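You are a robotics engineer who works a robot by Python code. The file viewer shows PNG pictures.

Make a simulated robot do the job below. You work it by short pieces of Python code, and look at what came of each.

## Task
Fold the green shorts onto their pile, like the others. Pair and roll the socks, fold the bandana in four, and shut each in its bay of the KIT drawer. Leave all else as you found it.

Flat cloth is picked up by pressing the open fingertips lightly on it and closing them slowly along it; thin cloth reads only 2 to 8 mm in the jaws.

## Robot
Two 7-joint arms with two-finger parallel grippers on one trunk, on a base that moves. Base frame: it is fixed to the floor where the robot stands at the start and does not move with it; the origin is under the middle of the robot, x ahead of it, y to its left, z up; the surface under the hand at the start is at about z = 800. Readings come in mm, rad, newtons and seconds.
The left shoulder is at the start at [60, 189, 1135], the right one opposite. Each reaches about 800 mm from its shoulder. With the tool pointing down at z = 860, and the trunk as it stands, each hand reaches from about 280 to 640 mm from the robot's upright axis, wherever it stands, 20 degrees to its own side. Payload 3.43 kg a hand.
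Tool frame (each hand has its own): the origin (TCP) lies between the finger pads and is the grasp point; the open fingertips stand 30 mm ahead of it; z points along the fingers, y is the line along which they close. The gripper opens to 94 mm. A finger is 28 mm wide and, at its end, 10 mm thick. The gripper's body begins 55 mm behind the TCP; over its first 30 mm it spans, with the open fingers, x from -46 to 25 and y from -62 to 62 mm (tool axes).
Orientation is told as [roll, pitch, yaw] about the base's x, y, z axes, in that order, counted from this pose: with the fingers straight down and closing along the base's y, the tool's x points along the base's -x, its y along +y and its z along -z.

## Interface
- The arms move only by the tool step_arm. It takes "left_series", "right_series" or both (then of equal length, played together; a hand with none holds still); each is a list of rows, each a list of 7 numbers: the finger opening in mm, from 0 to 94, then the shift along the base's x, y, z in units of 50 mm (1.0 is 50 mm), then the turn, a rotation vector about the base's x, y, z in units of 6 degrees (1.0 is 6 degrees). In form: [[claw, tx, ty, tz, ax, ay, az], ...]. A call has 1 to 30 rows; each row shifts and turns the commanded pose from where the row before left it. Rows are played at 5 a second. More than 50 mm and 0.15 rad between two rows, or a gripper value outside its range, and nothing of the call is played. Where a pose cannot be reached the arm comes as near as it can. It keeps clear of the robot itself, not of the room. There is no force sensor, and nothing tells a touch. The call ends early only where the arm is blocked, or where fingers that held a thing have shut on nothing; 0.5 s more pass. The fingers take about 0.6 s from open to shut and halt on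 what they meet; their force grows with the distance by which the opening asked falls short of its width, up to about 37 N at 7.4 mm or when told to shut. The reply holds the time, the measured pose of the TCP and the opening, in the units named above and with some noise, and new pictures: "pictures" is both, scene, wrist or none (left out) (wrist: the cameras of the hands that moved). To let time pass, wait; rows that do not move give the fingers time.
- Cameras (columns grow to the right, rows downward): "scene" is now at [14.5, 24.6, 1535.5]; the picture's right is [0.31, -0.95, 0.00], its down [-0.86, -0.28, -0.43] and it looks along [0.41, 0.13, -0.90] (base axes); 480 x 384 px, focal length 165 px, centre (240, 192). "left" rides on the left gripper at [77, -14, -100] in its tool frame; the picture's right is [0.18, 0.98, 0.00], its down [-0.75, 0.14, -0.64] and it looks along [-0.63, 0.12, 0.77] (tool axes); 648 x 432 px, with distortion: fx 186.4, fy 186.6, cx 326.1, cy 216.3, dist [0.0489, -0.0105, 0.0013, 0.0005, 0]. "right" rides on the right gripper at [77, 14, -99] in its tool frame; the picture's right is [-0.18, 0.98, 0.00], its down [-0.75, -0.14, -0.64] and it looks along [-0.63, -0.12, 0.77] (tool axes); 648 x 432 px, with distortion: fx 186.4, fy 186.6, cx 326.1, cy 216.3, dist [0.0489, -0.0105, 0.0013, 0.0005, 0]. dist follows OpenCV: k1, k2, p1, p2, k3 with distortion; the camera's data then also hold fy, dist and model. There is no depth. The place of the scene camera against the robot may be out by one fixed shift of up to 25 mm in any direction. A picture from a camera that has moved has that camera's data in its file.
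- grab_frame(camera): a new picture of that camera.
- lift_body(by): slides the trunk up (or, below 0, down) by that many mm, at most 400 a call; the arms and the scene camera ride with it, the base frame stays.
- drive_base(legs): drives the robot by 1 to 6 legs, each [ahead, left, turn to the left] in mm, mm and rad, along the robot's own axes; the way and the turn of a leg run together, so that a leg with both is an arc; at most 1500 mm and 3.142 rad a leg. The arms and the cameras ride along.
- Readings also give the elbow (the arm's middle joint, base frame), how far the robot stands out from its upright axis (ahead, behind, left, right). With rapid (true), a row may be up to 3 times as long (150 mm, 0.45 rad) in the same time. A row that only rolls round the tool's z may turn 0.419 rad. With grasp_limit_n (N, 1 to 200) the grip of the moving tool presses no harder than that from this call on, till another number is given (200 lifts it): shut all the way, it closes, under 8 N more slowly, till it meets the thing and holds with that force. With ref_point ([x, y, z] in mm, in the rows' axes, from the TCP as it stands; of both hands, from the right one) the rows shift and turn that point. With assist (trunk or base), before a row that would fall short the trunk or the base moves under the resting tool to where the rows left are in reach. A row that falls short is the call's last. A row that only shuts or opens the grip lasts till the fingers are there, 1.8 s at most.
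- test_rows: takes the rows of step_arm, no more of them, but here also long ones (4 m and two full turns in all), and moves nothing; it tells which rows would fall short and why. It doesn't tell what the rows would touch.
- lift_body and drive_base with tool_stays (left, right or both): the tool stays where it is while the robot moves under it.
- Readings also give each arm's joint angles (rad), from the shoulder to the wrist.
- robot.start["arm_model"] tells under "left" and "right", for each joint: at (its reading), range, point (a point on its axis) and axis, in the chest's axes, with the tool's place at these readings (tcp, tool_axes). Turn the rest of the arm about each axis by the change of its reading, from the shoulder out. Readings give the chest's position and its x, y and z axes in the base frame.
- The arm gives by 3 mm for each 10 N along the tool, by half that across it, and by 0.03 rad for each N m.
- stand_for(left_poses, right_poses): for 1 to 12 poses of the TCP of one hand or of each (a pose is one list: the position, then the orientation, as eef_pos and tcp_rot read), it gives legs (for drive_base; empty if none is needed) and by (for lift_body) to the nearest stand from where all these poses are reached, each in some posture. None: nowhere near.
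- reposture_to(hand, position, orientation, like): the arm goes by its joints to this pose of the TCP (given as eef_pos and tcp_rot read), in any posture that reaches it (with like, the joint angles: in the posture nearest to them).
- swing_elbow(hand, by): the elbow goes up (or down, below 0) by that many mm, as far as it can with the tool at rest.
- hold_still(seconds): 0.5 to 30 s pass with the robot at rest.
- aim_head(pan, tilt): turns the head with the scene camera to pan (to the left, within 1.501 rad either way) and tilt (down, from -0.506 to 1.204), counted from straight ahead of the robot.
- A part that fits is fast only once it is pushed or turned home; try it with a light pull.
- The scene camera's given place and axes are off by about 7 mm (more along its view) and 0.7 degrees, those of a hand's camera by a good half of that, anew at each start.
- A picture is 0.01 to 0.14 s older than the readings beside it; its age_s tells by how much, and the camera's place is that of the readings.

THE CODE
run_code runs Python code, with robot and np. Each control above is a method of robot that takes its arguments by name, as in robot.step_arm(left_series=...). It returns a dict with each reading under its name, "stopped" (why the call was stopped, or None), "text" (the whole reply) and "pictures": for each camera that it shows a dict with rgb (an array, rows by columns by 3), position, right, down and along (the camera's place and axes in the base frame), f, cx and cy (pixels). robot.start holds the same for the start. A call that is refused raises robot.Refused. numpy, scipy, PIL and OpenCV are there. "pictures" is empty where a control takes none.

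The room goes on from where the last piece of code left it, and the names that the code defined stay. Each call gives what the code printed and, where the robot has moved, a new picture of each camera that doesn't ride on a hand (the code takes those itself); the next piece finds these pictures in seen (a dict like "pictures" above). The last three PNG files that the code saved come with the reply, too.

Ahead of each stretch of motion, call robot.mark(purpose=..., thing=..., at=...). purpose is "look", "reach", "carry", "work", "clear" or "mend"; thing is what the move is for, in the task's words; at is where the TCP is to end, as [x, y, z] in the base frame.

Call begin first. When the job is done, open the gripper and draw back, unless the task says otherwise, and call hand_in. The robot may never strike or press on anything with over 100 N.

Request:
begin()

```text
The code runs in /workdir/runs/start0.
t: 0.0
left_eef_pos: [405.4, 306.6, 836.6]
left_tcp_rot: [0.002, -0.003, 0.002]
left_gripper_width: 94.0
left_joint angles: [0.328, 0.674, 0.456, 1.745, -0.002, 0.262, -0.325]
left_elbow: [304.0, 272.0, 1295.1]
right_eef_pos: [347.7, -24.0, 840.1]
right_tcp_rot: [-0.004, 0.005, 0.007]
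right_gripper_width: 94.0
right_joint angles: [-0.52, 0.625, 0.463, 1.878, 0.002, 0.18, 0.513]
right_elbow: [277.0, -65.1, 1305.9]
trunk travel left (down, up): [-707.0, 283.0]
robot x, y, heading: [0.9, -0.2, 0.001]
stands out: [450.0, 230.0, 370.0, 280.0]
chest position: [1.9, 0.9, 1134.1]
chest axes: [[1.0, 0.0, -0.0017], [0.0, 1.0, -0.001], [0.0017, 0.001, 1.0]]
head pan, tilt: [0.311, 1.126]
at 0 s; pictures: scene
```

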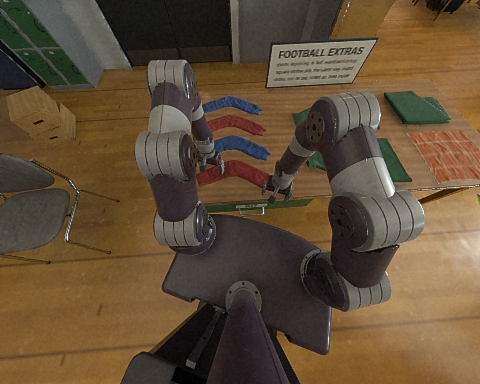

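```python
from PIL import Image
import numpy as np, cv2
print(robot.start.keys())
print(robot.start.get('arm_model'))
def save(p,name,scale=1,crop=None):
    im=Image.fromarray(p['rgb'] if isinstance(p,dict) else p)
    if crop: im=im.crop(crop)
    if scale!=1: im=im.resize((int(im.width*scale),int(im.height*scale)),Image.LANCZOS)
    im.save(name)
def grab(c):
    r=robot.grab_frame(camera=c)
    return r['pictures'][c]
S0=grab('scene');L0=grab('left');R0=grab('right')
for p in (S0,L0,R0): print({k:v for k,v in p.items() if k!='rgb'})
save(S0,'s.png',3);save(L0,'l.png',2);save(R0,'r.png',2)
```

```text
dict_keys(['stopped', 'text', 't', 'left_eef_pos', 'left_tcp_rot', 'left_gripper_width', 'left_joint angles', 'left_elbow', 'right_eef_pos', 'right_tcp_rot', 'right_gripper_width', 'right_joint angles', 'right_elbow', 'trunk travel left (down, up)', 'robot x, y, heading', 'stands out', 'chest position', 'chest axes', 'head pan, tilt', 'pictures', 'arm_model'])
{'left': {'at': [0.32742, 0.67422, 0.45605, 1.74463, -0.00105, 0.26145, -0.32376], 'range': [[-2.25147, 2.25147], [-0.31416, 2.70526], [-0.45379, 1.65806], [0.03491, 2.56563], [-2.86234, 2.86234], [-2.00713, 0.95993], [-3.00197, 3.00197]], 'point': [[58.2, 187.8, -99.3], [58.1, 187.7, 0.7], [151.7, 219.5, 124.9], [301.6, 270.4, 161.5], [355.0, 288.6, 87.3], [401.2, 304.3, -90.1], [401.7, 304.5, -160.1]], 'axis': [[-0.0017, -0.001, 1.0], [-0.3216, 0.9469, 0.0004], [-0.3216, 0.9469, 0.0004], [-0.3216, 0.9469, 0.0004], [-0.2511, -0.0856, 0.9642], [-0.3206, 0.9472, 0.0006], [-0.0065, -0.0029, 1.0]], 'slides': [False, False, False, False, False, False, False], 'tcp': [402.5, 304.9, -295.1], 'tool_axes': [[-1.0, -0.0025, -0.0065], [-0.0026, 1.0, 0.0029], [0.0065, 0.0029, -1.0]]}, 'right': {'at': [-0.52081, 0.62535, 0.46199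, 1.87885, 0.00087, 0.17977, 0.51313], 'range': [[-2.25147, 2.25147], [-0.31416, 2.70526], [-0.45379, 1.65806], [0.03491, 2.56563], [-2.86234, 2.86234], [-2.00713, 0.95993], [-3.00197, 3.00197]], 'point': [[58.2, -189.8, -99.7], [58.1, -189.9, 0.3], [138.5, -143.8, 129.2], [274.3, -65.9, 172.6], [317.2, -41.3, 93.5], [345.3, -25.2, -87.5], [345.2, -25.3, -157.5]], 'axis': [[0.0017, 0.001, -1.0], [-0.4975, 0.8675, 0.0], [-0.4975, 0.8675, 0.0], [-0.4975, 0.8675, 0.0], [0.153, 0.0878, -0.9843], [-0.4968, 0.8679, 0.0001], [-0.0022, -0.0011, -1.0]], 'slides': [False, False, False, False, False, False, False], 'tcp': [344.9, -25.4, -292.5], 'tool_axes': [[-1.0, -0.0068, 0.0022], [-0.0068, 1.0, -0.0011], [-0.0022, -0.0011, -1.0]]}}
{'position': array([  14.5,   24.6, 1535.5]), 'right': array([ 3.063e-01, -9.519e-01,  4.000e-04]), 'down': array([-0.8602, -0.277 , -0.4283]), 'along': array([ 0.4078,  0.1308, -0.9037]), 'f': 165.3, 'cx': 240.0, 'cy': 192.0, 'age_s': 0.046}
{'position': array([327.8, 291.7, 934.9]), 'right': array([-1.861e-01,  9.825e-01,  9.000e-04]), 'down': array([0.751 , 0.1417, 0.6449]), 'along': array([ 0.6334,  0.1206, -0.7643]), 'f': 186.4, 'cx': 326.1, 'cy': 216.3, 'fy': 186.6, 'dist': array([ 0.0489, -0.0105,  0.0013,  0.0005,  0.    ]), 'model': 'radial', 'age_s': 0.035}
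{'position': array([270.4,  -9.8, 939.2]), 'right': array([ 0.1779,  0.984 , -0.0034]), 'down': array([ 0.7577, -0.1349,  0.6385]), 'along': array([ 0.6278, -0.1161, -0.7697]), 'f': 186.4, 'cx': 326.1, 'cy': 216.3, 'fy': 186.6, 'dist': array([ 0.0489, -0.0105,  0.0013,  0.0005,  0.    ]), 'model': 'radial', 'age_s': 0.035}
at 0 s; pictures: s.png, l.png, r.png
```

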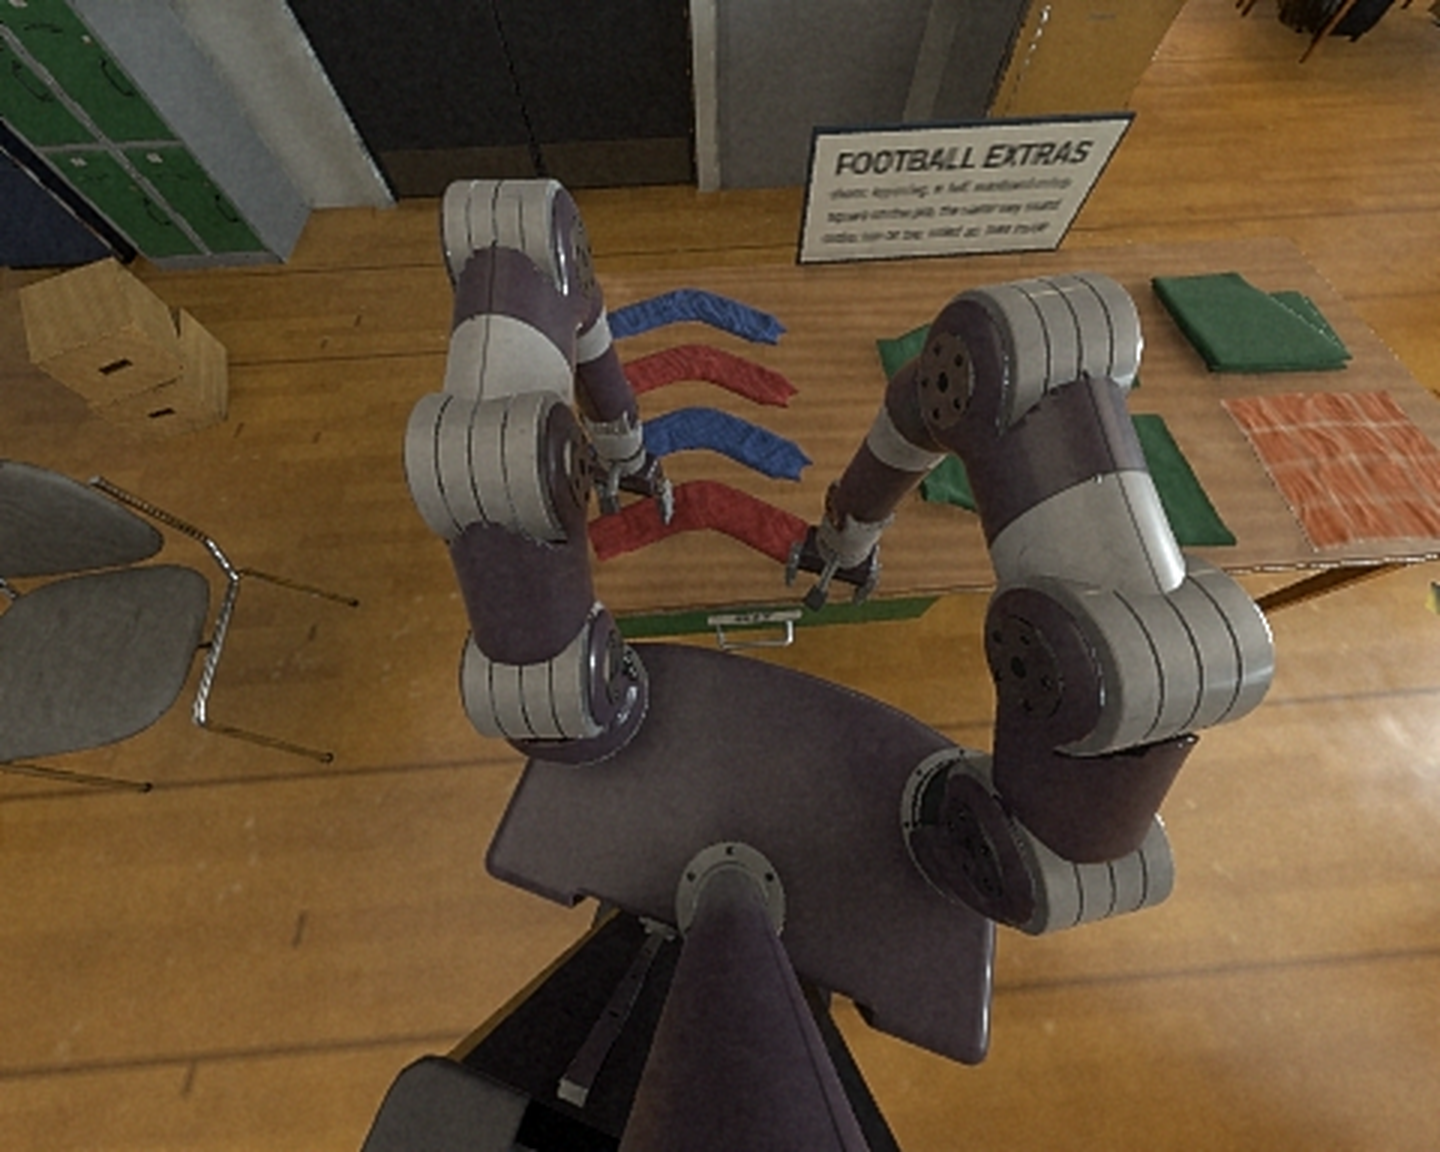

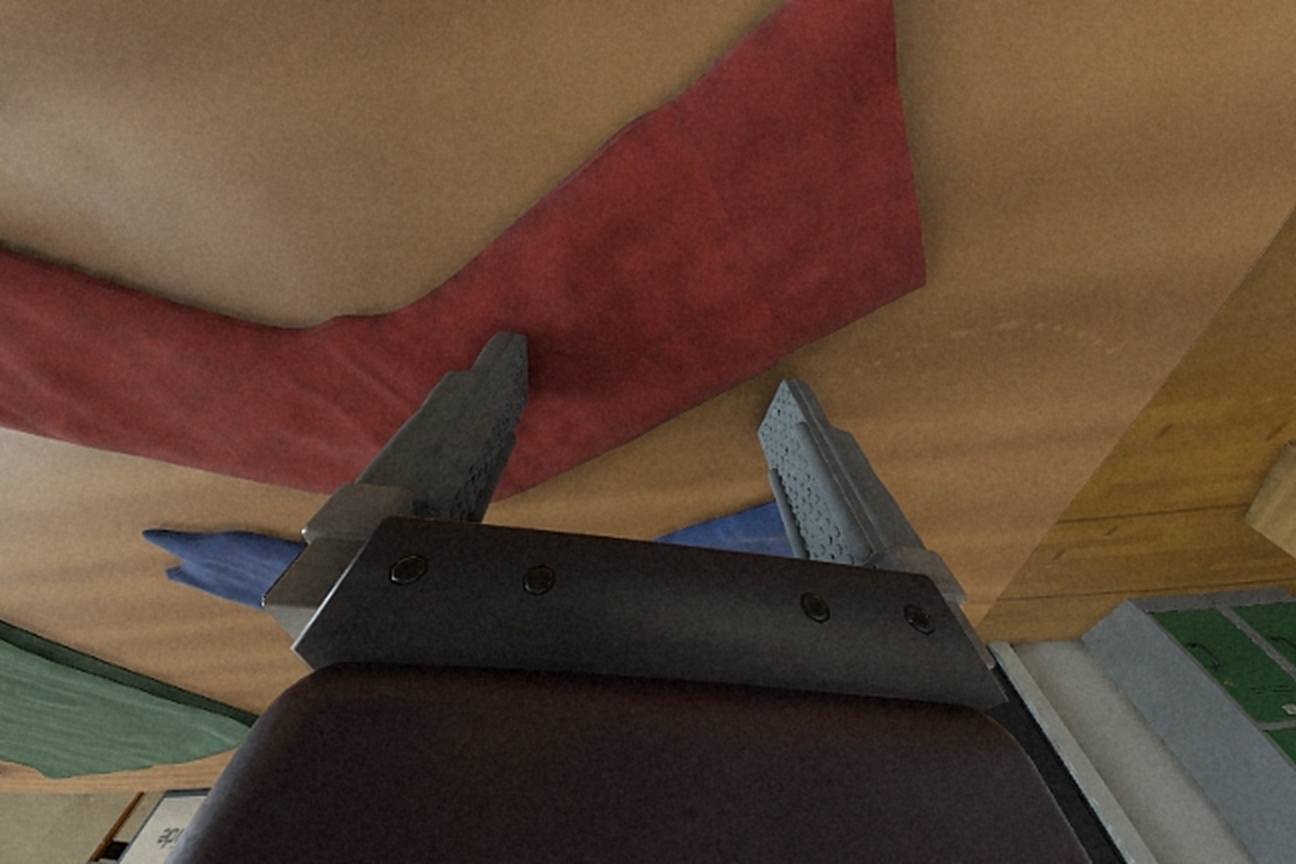

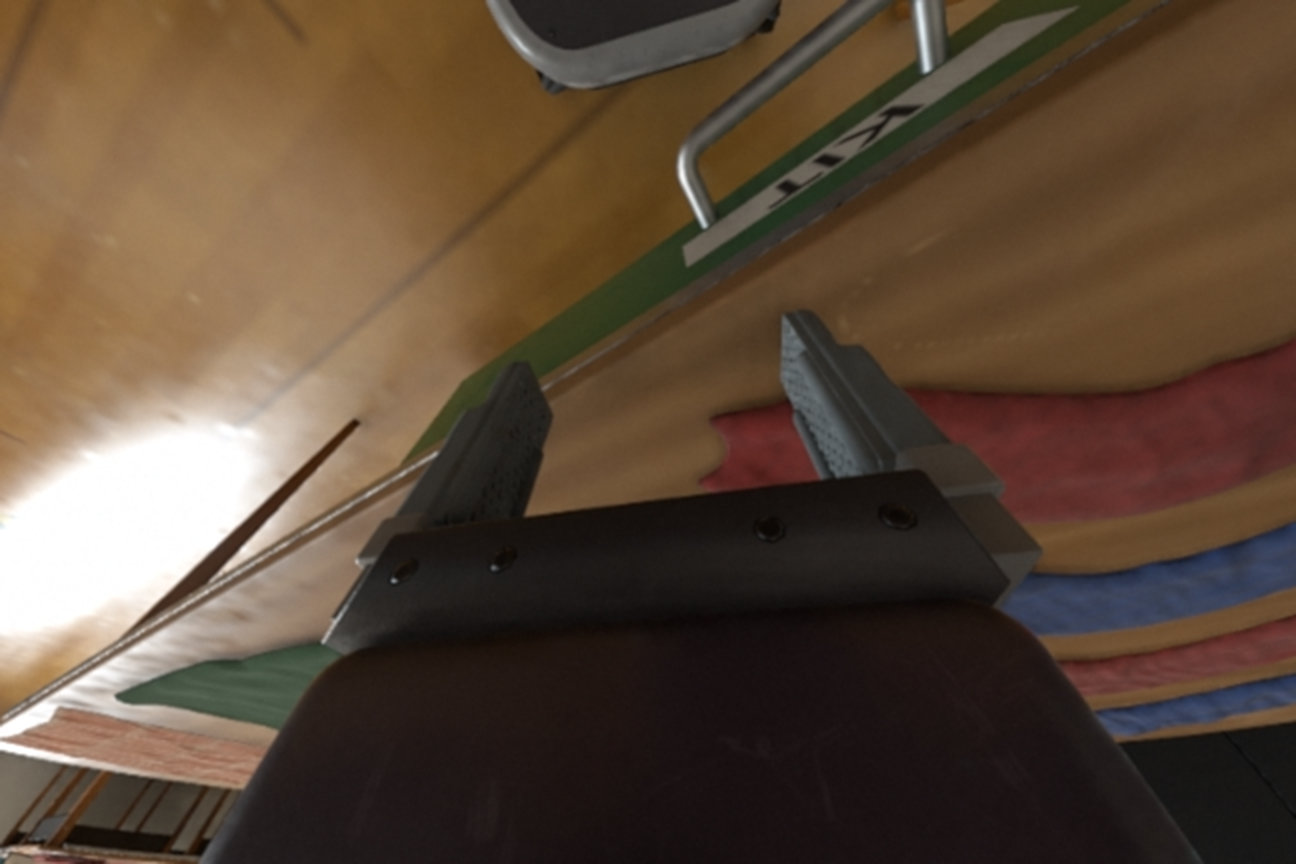

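```python
def avg(c,n=8):
    ps=[grab(c) for _ in range(n)]
    p=dict(ps[-1]); p['rgb']=np.clip(np.mean([q['rgb'].astype(float) for q in ps],0)+.5,0,255).astype(np.uint8)
    return p
def ray(p,u,v):
    fx=p['f'];fy=p.get('fy',fx)
    if 'dist' in p:
        K=np.array([[fx,0,p['cx']],[0,fy,p['cy']],[0,0,1.]])
        x,y=cv2.undistortPointsIter(np.array([[[u,v]]],float),K,np.array(p['dist']),None,None,(3,100,1e-9))[0,0]
    else: x=(u-p['cx'])/fx;y=(v-p['cy'])/fy
    d=x*p['right']+y*p['down']+p['along']
    return d/np.linalg.norm(d)
def hit(p,u,v,z):
    d=ray(p,u,v); return p['position']+d*(z-p['position'][2])/d[2]
def proj(p,P):
    P=np.asarray(P,float); d=P-p['position']
    Z=d@p['along']; x=d@p['right']/Z; y=d@p['down']/Z
    fx=p['f'];fy=p.get('fy',fx)
    bad=Z<=1
    if 'dist' in p:
        k1,k2,p1,p2,k3=p['dist']; r2=x*x+y*y; bad=bad|(r2>5.2)
        rad=1+k1*r2+k2*r2*r2+k3*r2**3
        x,y=x*rad+2*p1*x*y+p2*(r2+2*x*x), y*rad+p1*(r2+2*y*y)+2*p2*x*y
    u=fx*x+p['cx'];v=fy*y+p['cy']
    u=np.where(bad,-1e4,u);v=np.where(bad,-1e4,v)
    return np.stack([u,v],-1)
def tri(obs):
    A=np.zeros((3,3));b=np.zeros(3)
    for p,u,v in obs:
        d=ray(p,u,v);M=np.eye(3)-np.outer(d,d);A+=M;b+=M@p['position']
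    X=np.linalg.solve(A,b)
    return X,[np.round(proj(p,X)-[u,v],1) for p,u,v in obs]
S0=avg('scene',12)
save(S0,'s.png',10,(260,30,385,95))
save(S0,'s2.png',5,(180,70,480,230))
for uv in [(205,204),(330,197),(480,185),(430,79),(205,91)]:
    print(uv,hit(S0,*uv,795))
```

```text
(205, 204) [236.67816134 271.92211171 795.        ]
(330, 197) [ 457.73962131 -295.25850004  795.        ]
(480, 185) [  758.31674122 -1012.57200655   795.        ]
(430, 79) [1649.55861019 -914.26435219  795.        ]
(205, 91) [1016.15412257  603.08050766  795.        ]
at 0 s; pictures: s.png, s2.png
```

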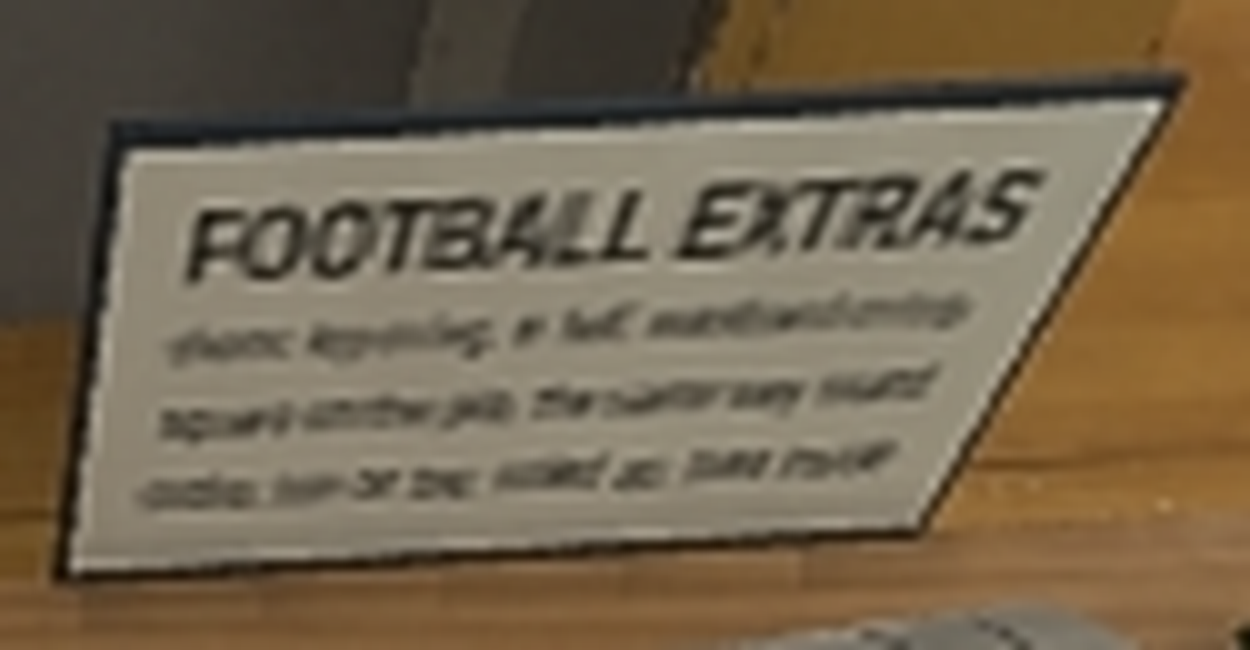

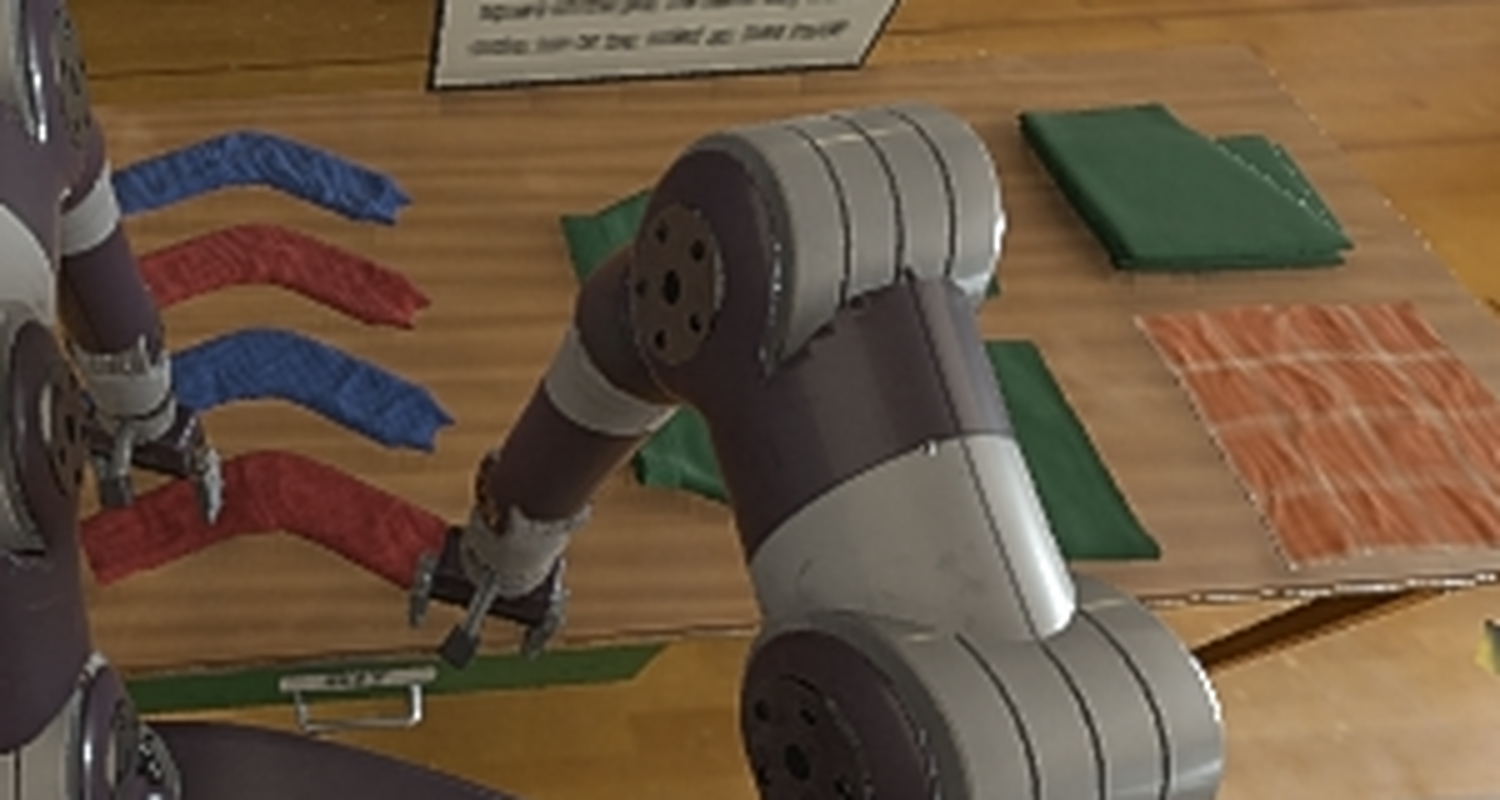

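```python
from PIL import ImageDraw
TH=0.385
def Rz(a): return np.array([[np.cos(a),-np.sin(a),0],[np.sin(a),np.cos(a),0],[0,0,1.]])
def T2B(P): return np.asarray(P,float)@Rz(TH).T
def B2T(P): return np.asarray(P,float)@Rz(TH)
def topdown(p,name,ur,vr,z,s=1.0,grid=50,pts=None,gain=1.0):
    # table frame: u up in the picture, v to the left
    H=int((ur[1]-ur[0])*s);W=int((vr[1]-vr[0])*s)
    uu=ur[1]-(np.arange(H)+.5)/s; vv=vr[1]-(np.arange(W)+.5)/s
    U,V=np.meshgrid(uu,vv,indexing='ij')
    P=T2B(np.stack([U,V,np.full_like(U,z)],-1))
    q=proj(p,P).astype(np.float32)
    im=cv2.remap(p['rgb'],q[...,0]-.5,q[...,1]-.5,cv2.INTER_CUBIC)
    im=np.clip(im*gain,0,255).astype(np.uint8)
    im=Image.fromarray(im); 
    if grid:
        d=ImageDraw.Draw(im,'RGBA')
        for u in range(int(np.ceil(ur[0]/grid))*grid,int(ur[1])+1,grid):
            y=(ur[1]-u)*s; d.line([(0,y),(W,y)],fill=(255,255,255,60)); d.text((2,y),str(u),fill=(255,255,0,255))
        for v in range(int(np.ceil(vr[0]/grid))*grid,int(vr[1])+1,grid):
            x=(vr[1]-v)*s; d.line([(x,0),(x,H)],fill=(255,255,255,60)); d.text((x+1,2),str(v),fill=(255,255,0,255))
        if pts is not None:
            for (u,v) in pts:
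                x=(vr[1]-v)*s;y=(ur[1]-u)*s; d.ellipse([x-3,y-3,x+3,y+3],outline=(0,255,255,255))
    if name: im.save(name)
    return im
L0=avg('left',4);R0=avg('right',4)
topdown(S0,'s.png',(200,1250),(-1550,450),795,0.8,100)
topdown(L0,'l.png',(250,800),(-400,400),795,1.5)
topdown(R0,'r.png',(200,800),(-500,300),795,1.5)
print(B2T(robot.start['left_eef_pos']),B2T(robot.start['right_eef_pos']))
```

```text
[490.87051593 131.90472542 836.6       ] [ 313.23439576 -152.82507423  840.1       ]
at 0 s; pictures: s.png, l.png, r.png
```

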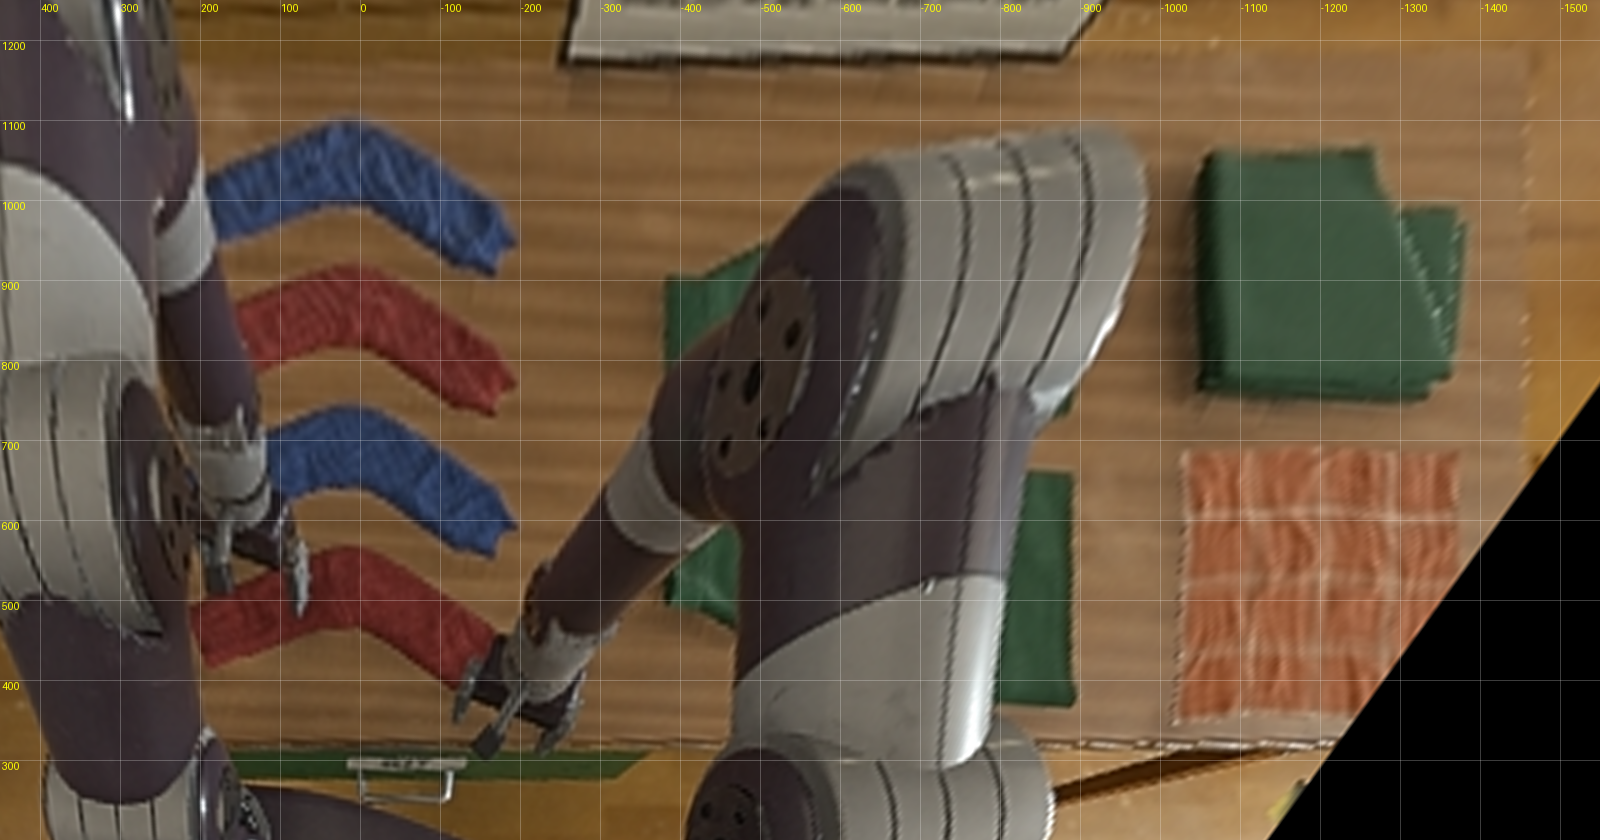

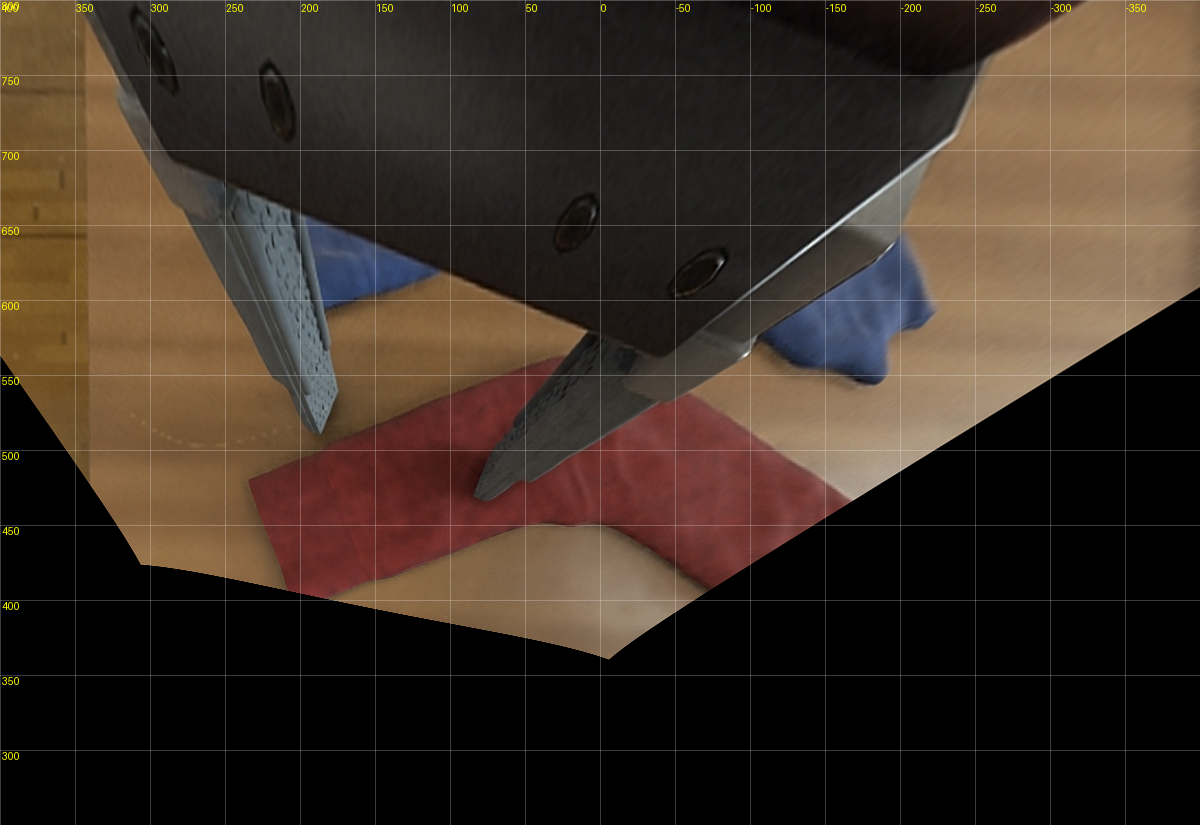

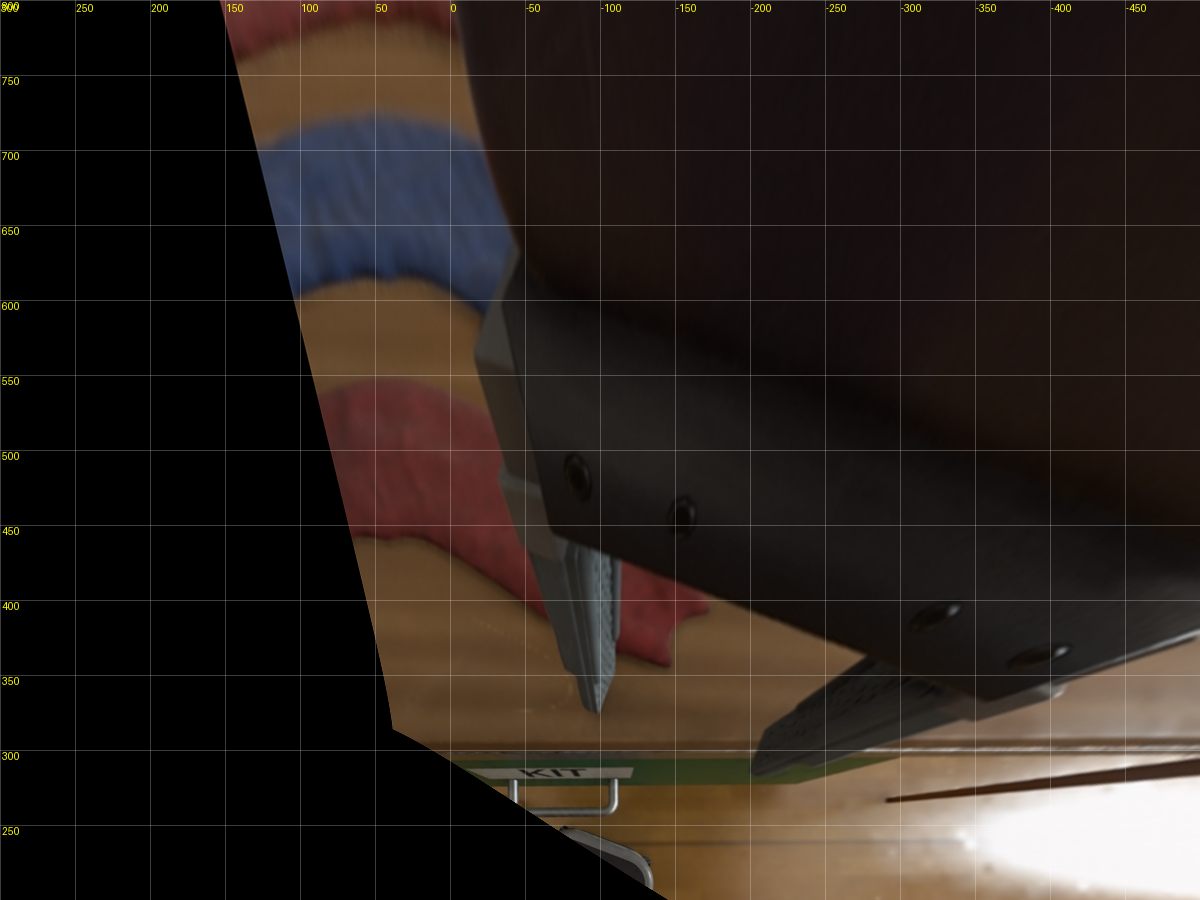

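```python
import time
topdown(S0,'s.png',(-700,2600),(-2500,2200),0,0.3,200)
save(dict(rgb=np.clip(S0['rgb'].astype(float)*2.2,0,255).astype(np.uint8)),'s2.png',5,(110,200,350,384))
save(dict(rgb=np.clip(R0['rgb'].astype(float)*1.5,0,255).astype(np.uint8)),'r.png',3,(200,0,648,200))
print([m for m in dir(robot) if not m.startswith('_')])
```

```text
['Refused', 'start']
at 0 s; pictures: s.png, s2.png, r.png
```

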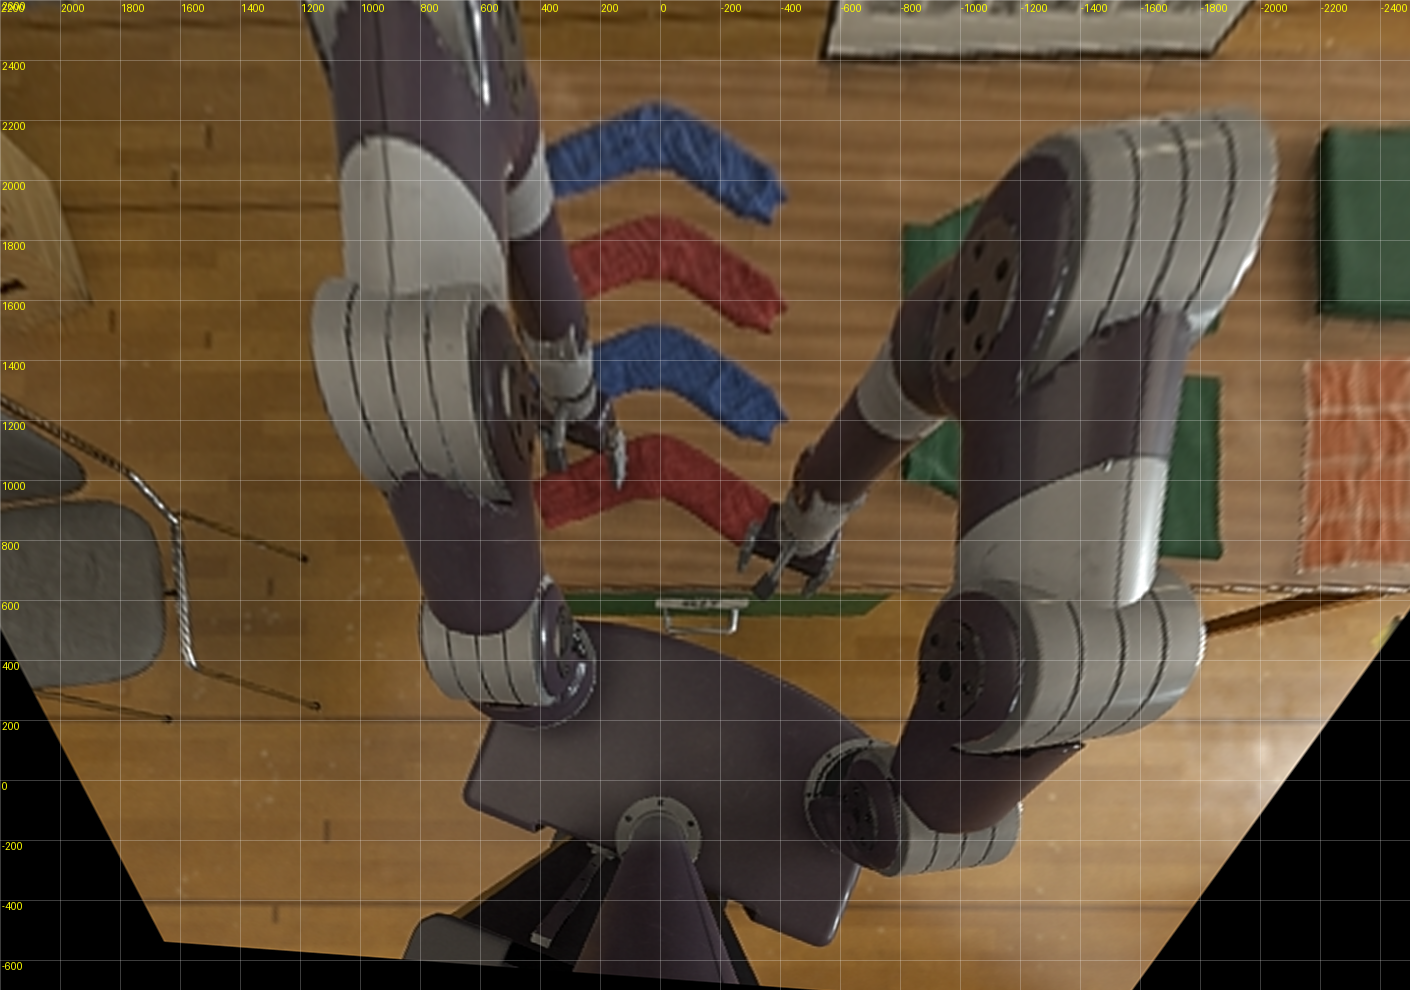

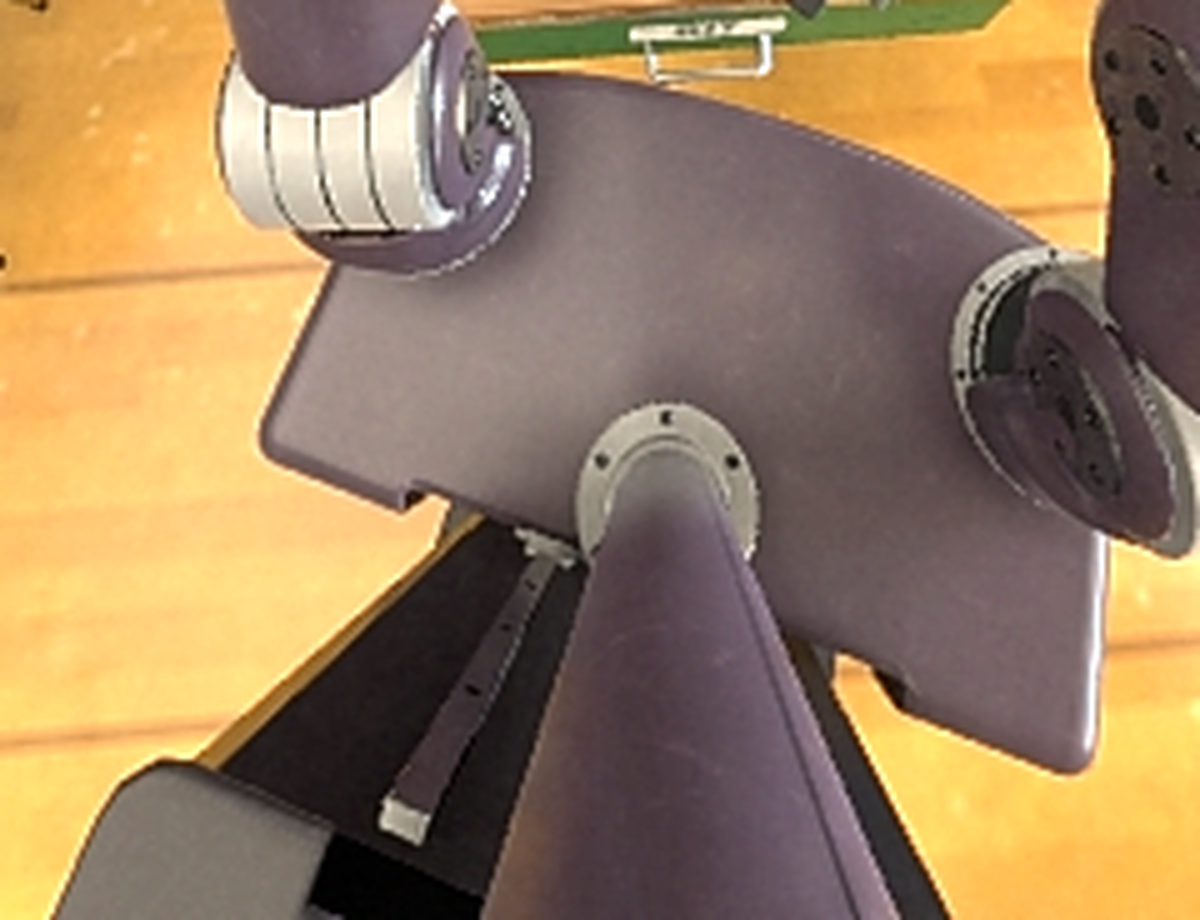

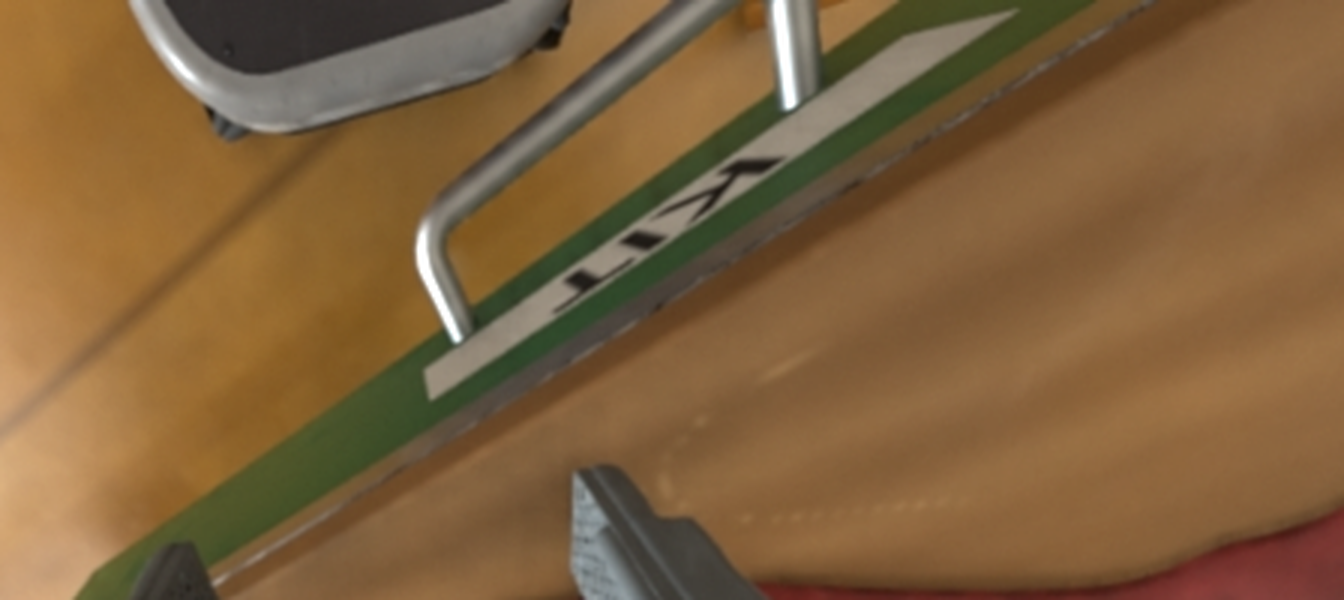

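```python
from scipy.spatial.transform import Rotation as Rot, Slerp
RD=np.diag([-1.,1,-1])
def rpy2R(r): return Rot.from_euler('xyz',r).as_matrix()@RD
def R2rpy(R): return Rot.from_matrix(R@RD.T).as_euler('xyz')
ST={'last':robot.start}
CMD={}
def sync(r=None,hands=('left','right')):
    r=r or ST['last']
    for h in hands:
        g=CMD[h]['g'] if h in CMD else 94.
        CMD[h]=dict(p=np.array(r[h+'_eef_pos'],float),R=rpy2R(r[h+'_tcp_rot']),g=g)
sync()
def meas(h,r=None):
    r=r or ST['last']; return np.array(r[h+'_eef_pos'],float),rpy2R(r[h+'_tcp_rot'])
def show(r=None):
    r=r or ST['last']
    print('t',r['t'],'stopped',r['stopped'],'base',np.round(B2T([*r['robot x, y, heading'][:2],0])[:2],1),round(r['robot x, y, heading'][2]-TH,3),'chest z',r['chest position'][2])
    for h in ('left','right'):
        p,R=meas(h,r); Rt=Rz(TH).T@R
        print(h,'T',np.round(B2T(p),1),'err',np.round(B2T(p-CMD[h]['p']),1),'angerr',round(Rot.from_matrix(R@CMD[h]['R'].T).magnitude(),3),'z',np.round(Rt[:,2],2),'y',np.round(Rt[:,1],2),'g',r[h+'_gripper_width'],'q',np.round(r[h+'_joint angles'],2))
def ori(yaw=0,tilt=0,tdir=0):
    # table-frame orientation: fingers down, yaw (deg) about z; then lean the fingers by tilt (deg) so that they point toward table direction tdir (deg)
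    a=np.radians(tdir); ax=np.array([np.sin(a),-np.cos(a),0])
    return Rot.from_rotvec(ax*np.radians(tilt)).as_matrix()@Rz(np.radians(yaw))@RD
def W(p,R=None,g=None): return (np.array(p,float),R,g)
def cur(h): return (B2T(CMD[h]['p']),Rz(TH).T@CMD[h]['R'],CMD[h]['g'])
def dense(paths,vmax=45,wmax=0.14,nmin=None):
    # paths: {hand:[waypoints in table frame]}, equal counts; straight legs, shared timing
    hs=list(paths); out={h:[] for h in hs}; prev={h:cur(h) for h in hs}
    K=len(paths[hs[0]])
    for k in range(K):
        n=1; tg={}
        vm=vmax[k] if isinstance(vmax,(list,tuple)) else vmax
        for h in hs:
            p,R,g=paths[h][k]; p0,R0_,g0=prev[h]
            R=R0_ if R is None else R; g=g0 if g is None else g
            tg[h]=(p,R,g)
            n=max(n,int(np.ceil(np.linalg.norm(p-p0)/vm-1e-6)),int(np.ceil(Rot.from_matrix(R@R0_.T).magnitude()/wmax-1e-6)))
        if nmin is not None: n=max(n,nmin[k])
        for h in hs:
            p,R,g=tg[h];p0,R0_,g0=prev[h]; rv=Rot.from_matrix(R@R0_.T).as_rotvec()
            for i in range(1,n+1):
                s=i/n; out[h].append((p0+(p-p0)*s,Rot.from_rotvec(rv*s).as_matrix()@R0_,g0+(g-g0)*s))
            prev[h]=tg[h]
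    return out
def torows(h,seq):
    p0,R0_=CMD[h]['p'],CMD[h]['R']; rows=[]
    for p,R,g in seq:
        pb=T2B(p);Rb=Rz(TH)@R
        rows.append([float(np.clip(g,0,94)),*map(float,(pb-p0)/50),*map(float,Rot.from_matrix(Rb@R0_.T).as_rotvec()/np.radians(6))])
        p0,R0_=pb,Rb
    return rows
def play(seqs,**kw):
    n=len(next(iter(seqs.values()))); r=None
    for a in range(0,n,30):
        args={h+'_series':torows(h,s[a:a+30]) for h,s in seqs.items()}
        r=robot.step_arm(**args,**kw); ST['last']=r
        for h,s in seqs.items():
            p,R,g=s[a:a+30][-1]; CMD[h]=dict(p=T2B(p),R=Rz(TH)@R,g=g)
        if r['stopped']:
            print('STOPPED',r['stopped'],r['text']); sync(r,list(seqs)); break
    return r
def test(seqs):
    n=len(next(iter(seqs.values()))); idx=np.unique(np.linspace(0,n-1,min(n,30)).round().astype(int))
    r=robot.test_rows(**{h+'_series':torows(h,[s[i] for i in idx]) for h,s in seqs.items()})
    return r['text']
def mark(purpose,thing,p): robot.mark(purpose=purpose,thing=thing,at=[float(x) for x in T2B(p)])
def go(paths,vmax=45,wmax=0.14,nmin=None,**kw):
    r=play(dense(paths,vmax,wmax,nmin),**kw); show(r); return r
Rb=Rz(TH).T@RD
pl=B2T([380,340,960]);pr=B2T([380,-340,960])
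paths={'left':[W(cur('left')[0]+[0,0,45]),W(pl,Rb)],'right':[W(cur('right')[0]+[0,-15,42]),W(pr,Rb)]}
print(test(dense(paths)))
mark('reach','green shorts',pr)
r=go(paths)
print(r['text'])
S1=avg('scene',6);L1=avg('left',3);R1=avg('right',3)
save(S1,'s.png',3);save(L1,'l.png',2);save(R1,'r.png',2)
```

```text
every row is in reach
t 2.7 stopped None base [ 0.8 -0.5] -0.384 chest z 1134.1
left T [478.5 171.9 961. ] err [-1.4 -0.5  1. ] angerr 0.005 z [ 0.  0. -1.] y [0.37 0.93 0.  ] g 94.0 q [ 0.44  0.35  0.35  1.91  0.    0.53 -0.44]
right T [ 224.  -459.   960.2] err [-0.5 -1.2  0.2] angerr 0.002 z [ 0.  0. -1.] y [0.38 0.93 0.  ] g 94.0 q [ 0.45  0.38  0.32  1.92  0.    0.53 -0.45]
t: 2.7
left_eef_pos: [378.9, 339.0, 961.0]
left_tcp_rot: [0.002, -0.002, 0.004]
left_gripper_width: 94.0
left_joint angles: [0.442, 0.351, 0.351, 1.908, 0.0, 0.527, -0.438]
left_elbow: [225.9, 266.9, 1382.0]
right_eef_pos: [380.0, -341.3, 960.2]
right_tcp_rot: [0.002, 0.0, 0.0]
right_gripper_width: 94.0
right_joint angles: [0.447, 0.375, 0.318, 1.92, 0.003, 0.529, -0.45]
right_elbow: [228.1, -269.0, 1381.9]
left joints allow a turn about the tool's z of: [2.443, -3.316]
right joints allow a turn about the tool's z of: [3.316, -2.443]
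trunk travel left (down, up): [-707.0, 283.0]
robot x, y, heading: [0.9, -0.2, 0.001]
stands out: [430.0, 230.0, 400.0, 410.0]
chest position: [1.6, -0.1, 1134.1]
chest axes: [[1.0, 0.0, -0.0014], [0.0, 1.0, 0.0001], [0.0014, -0.0001, 1.0]]
head pan, tilt: [0.311, 1.126]
at 3 s; pictures: scene, s.png, l.png, r.png
```

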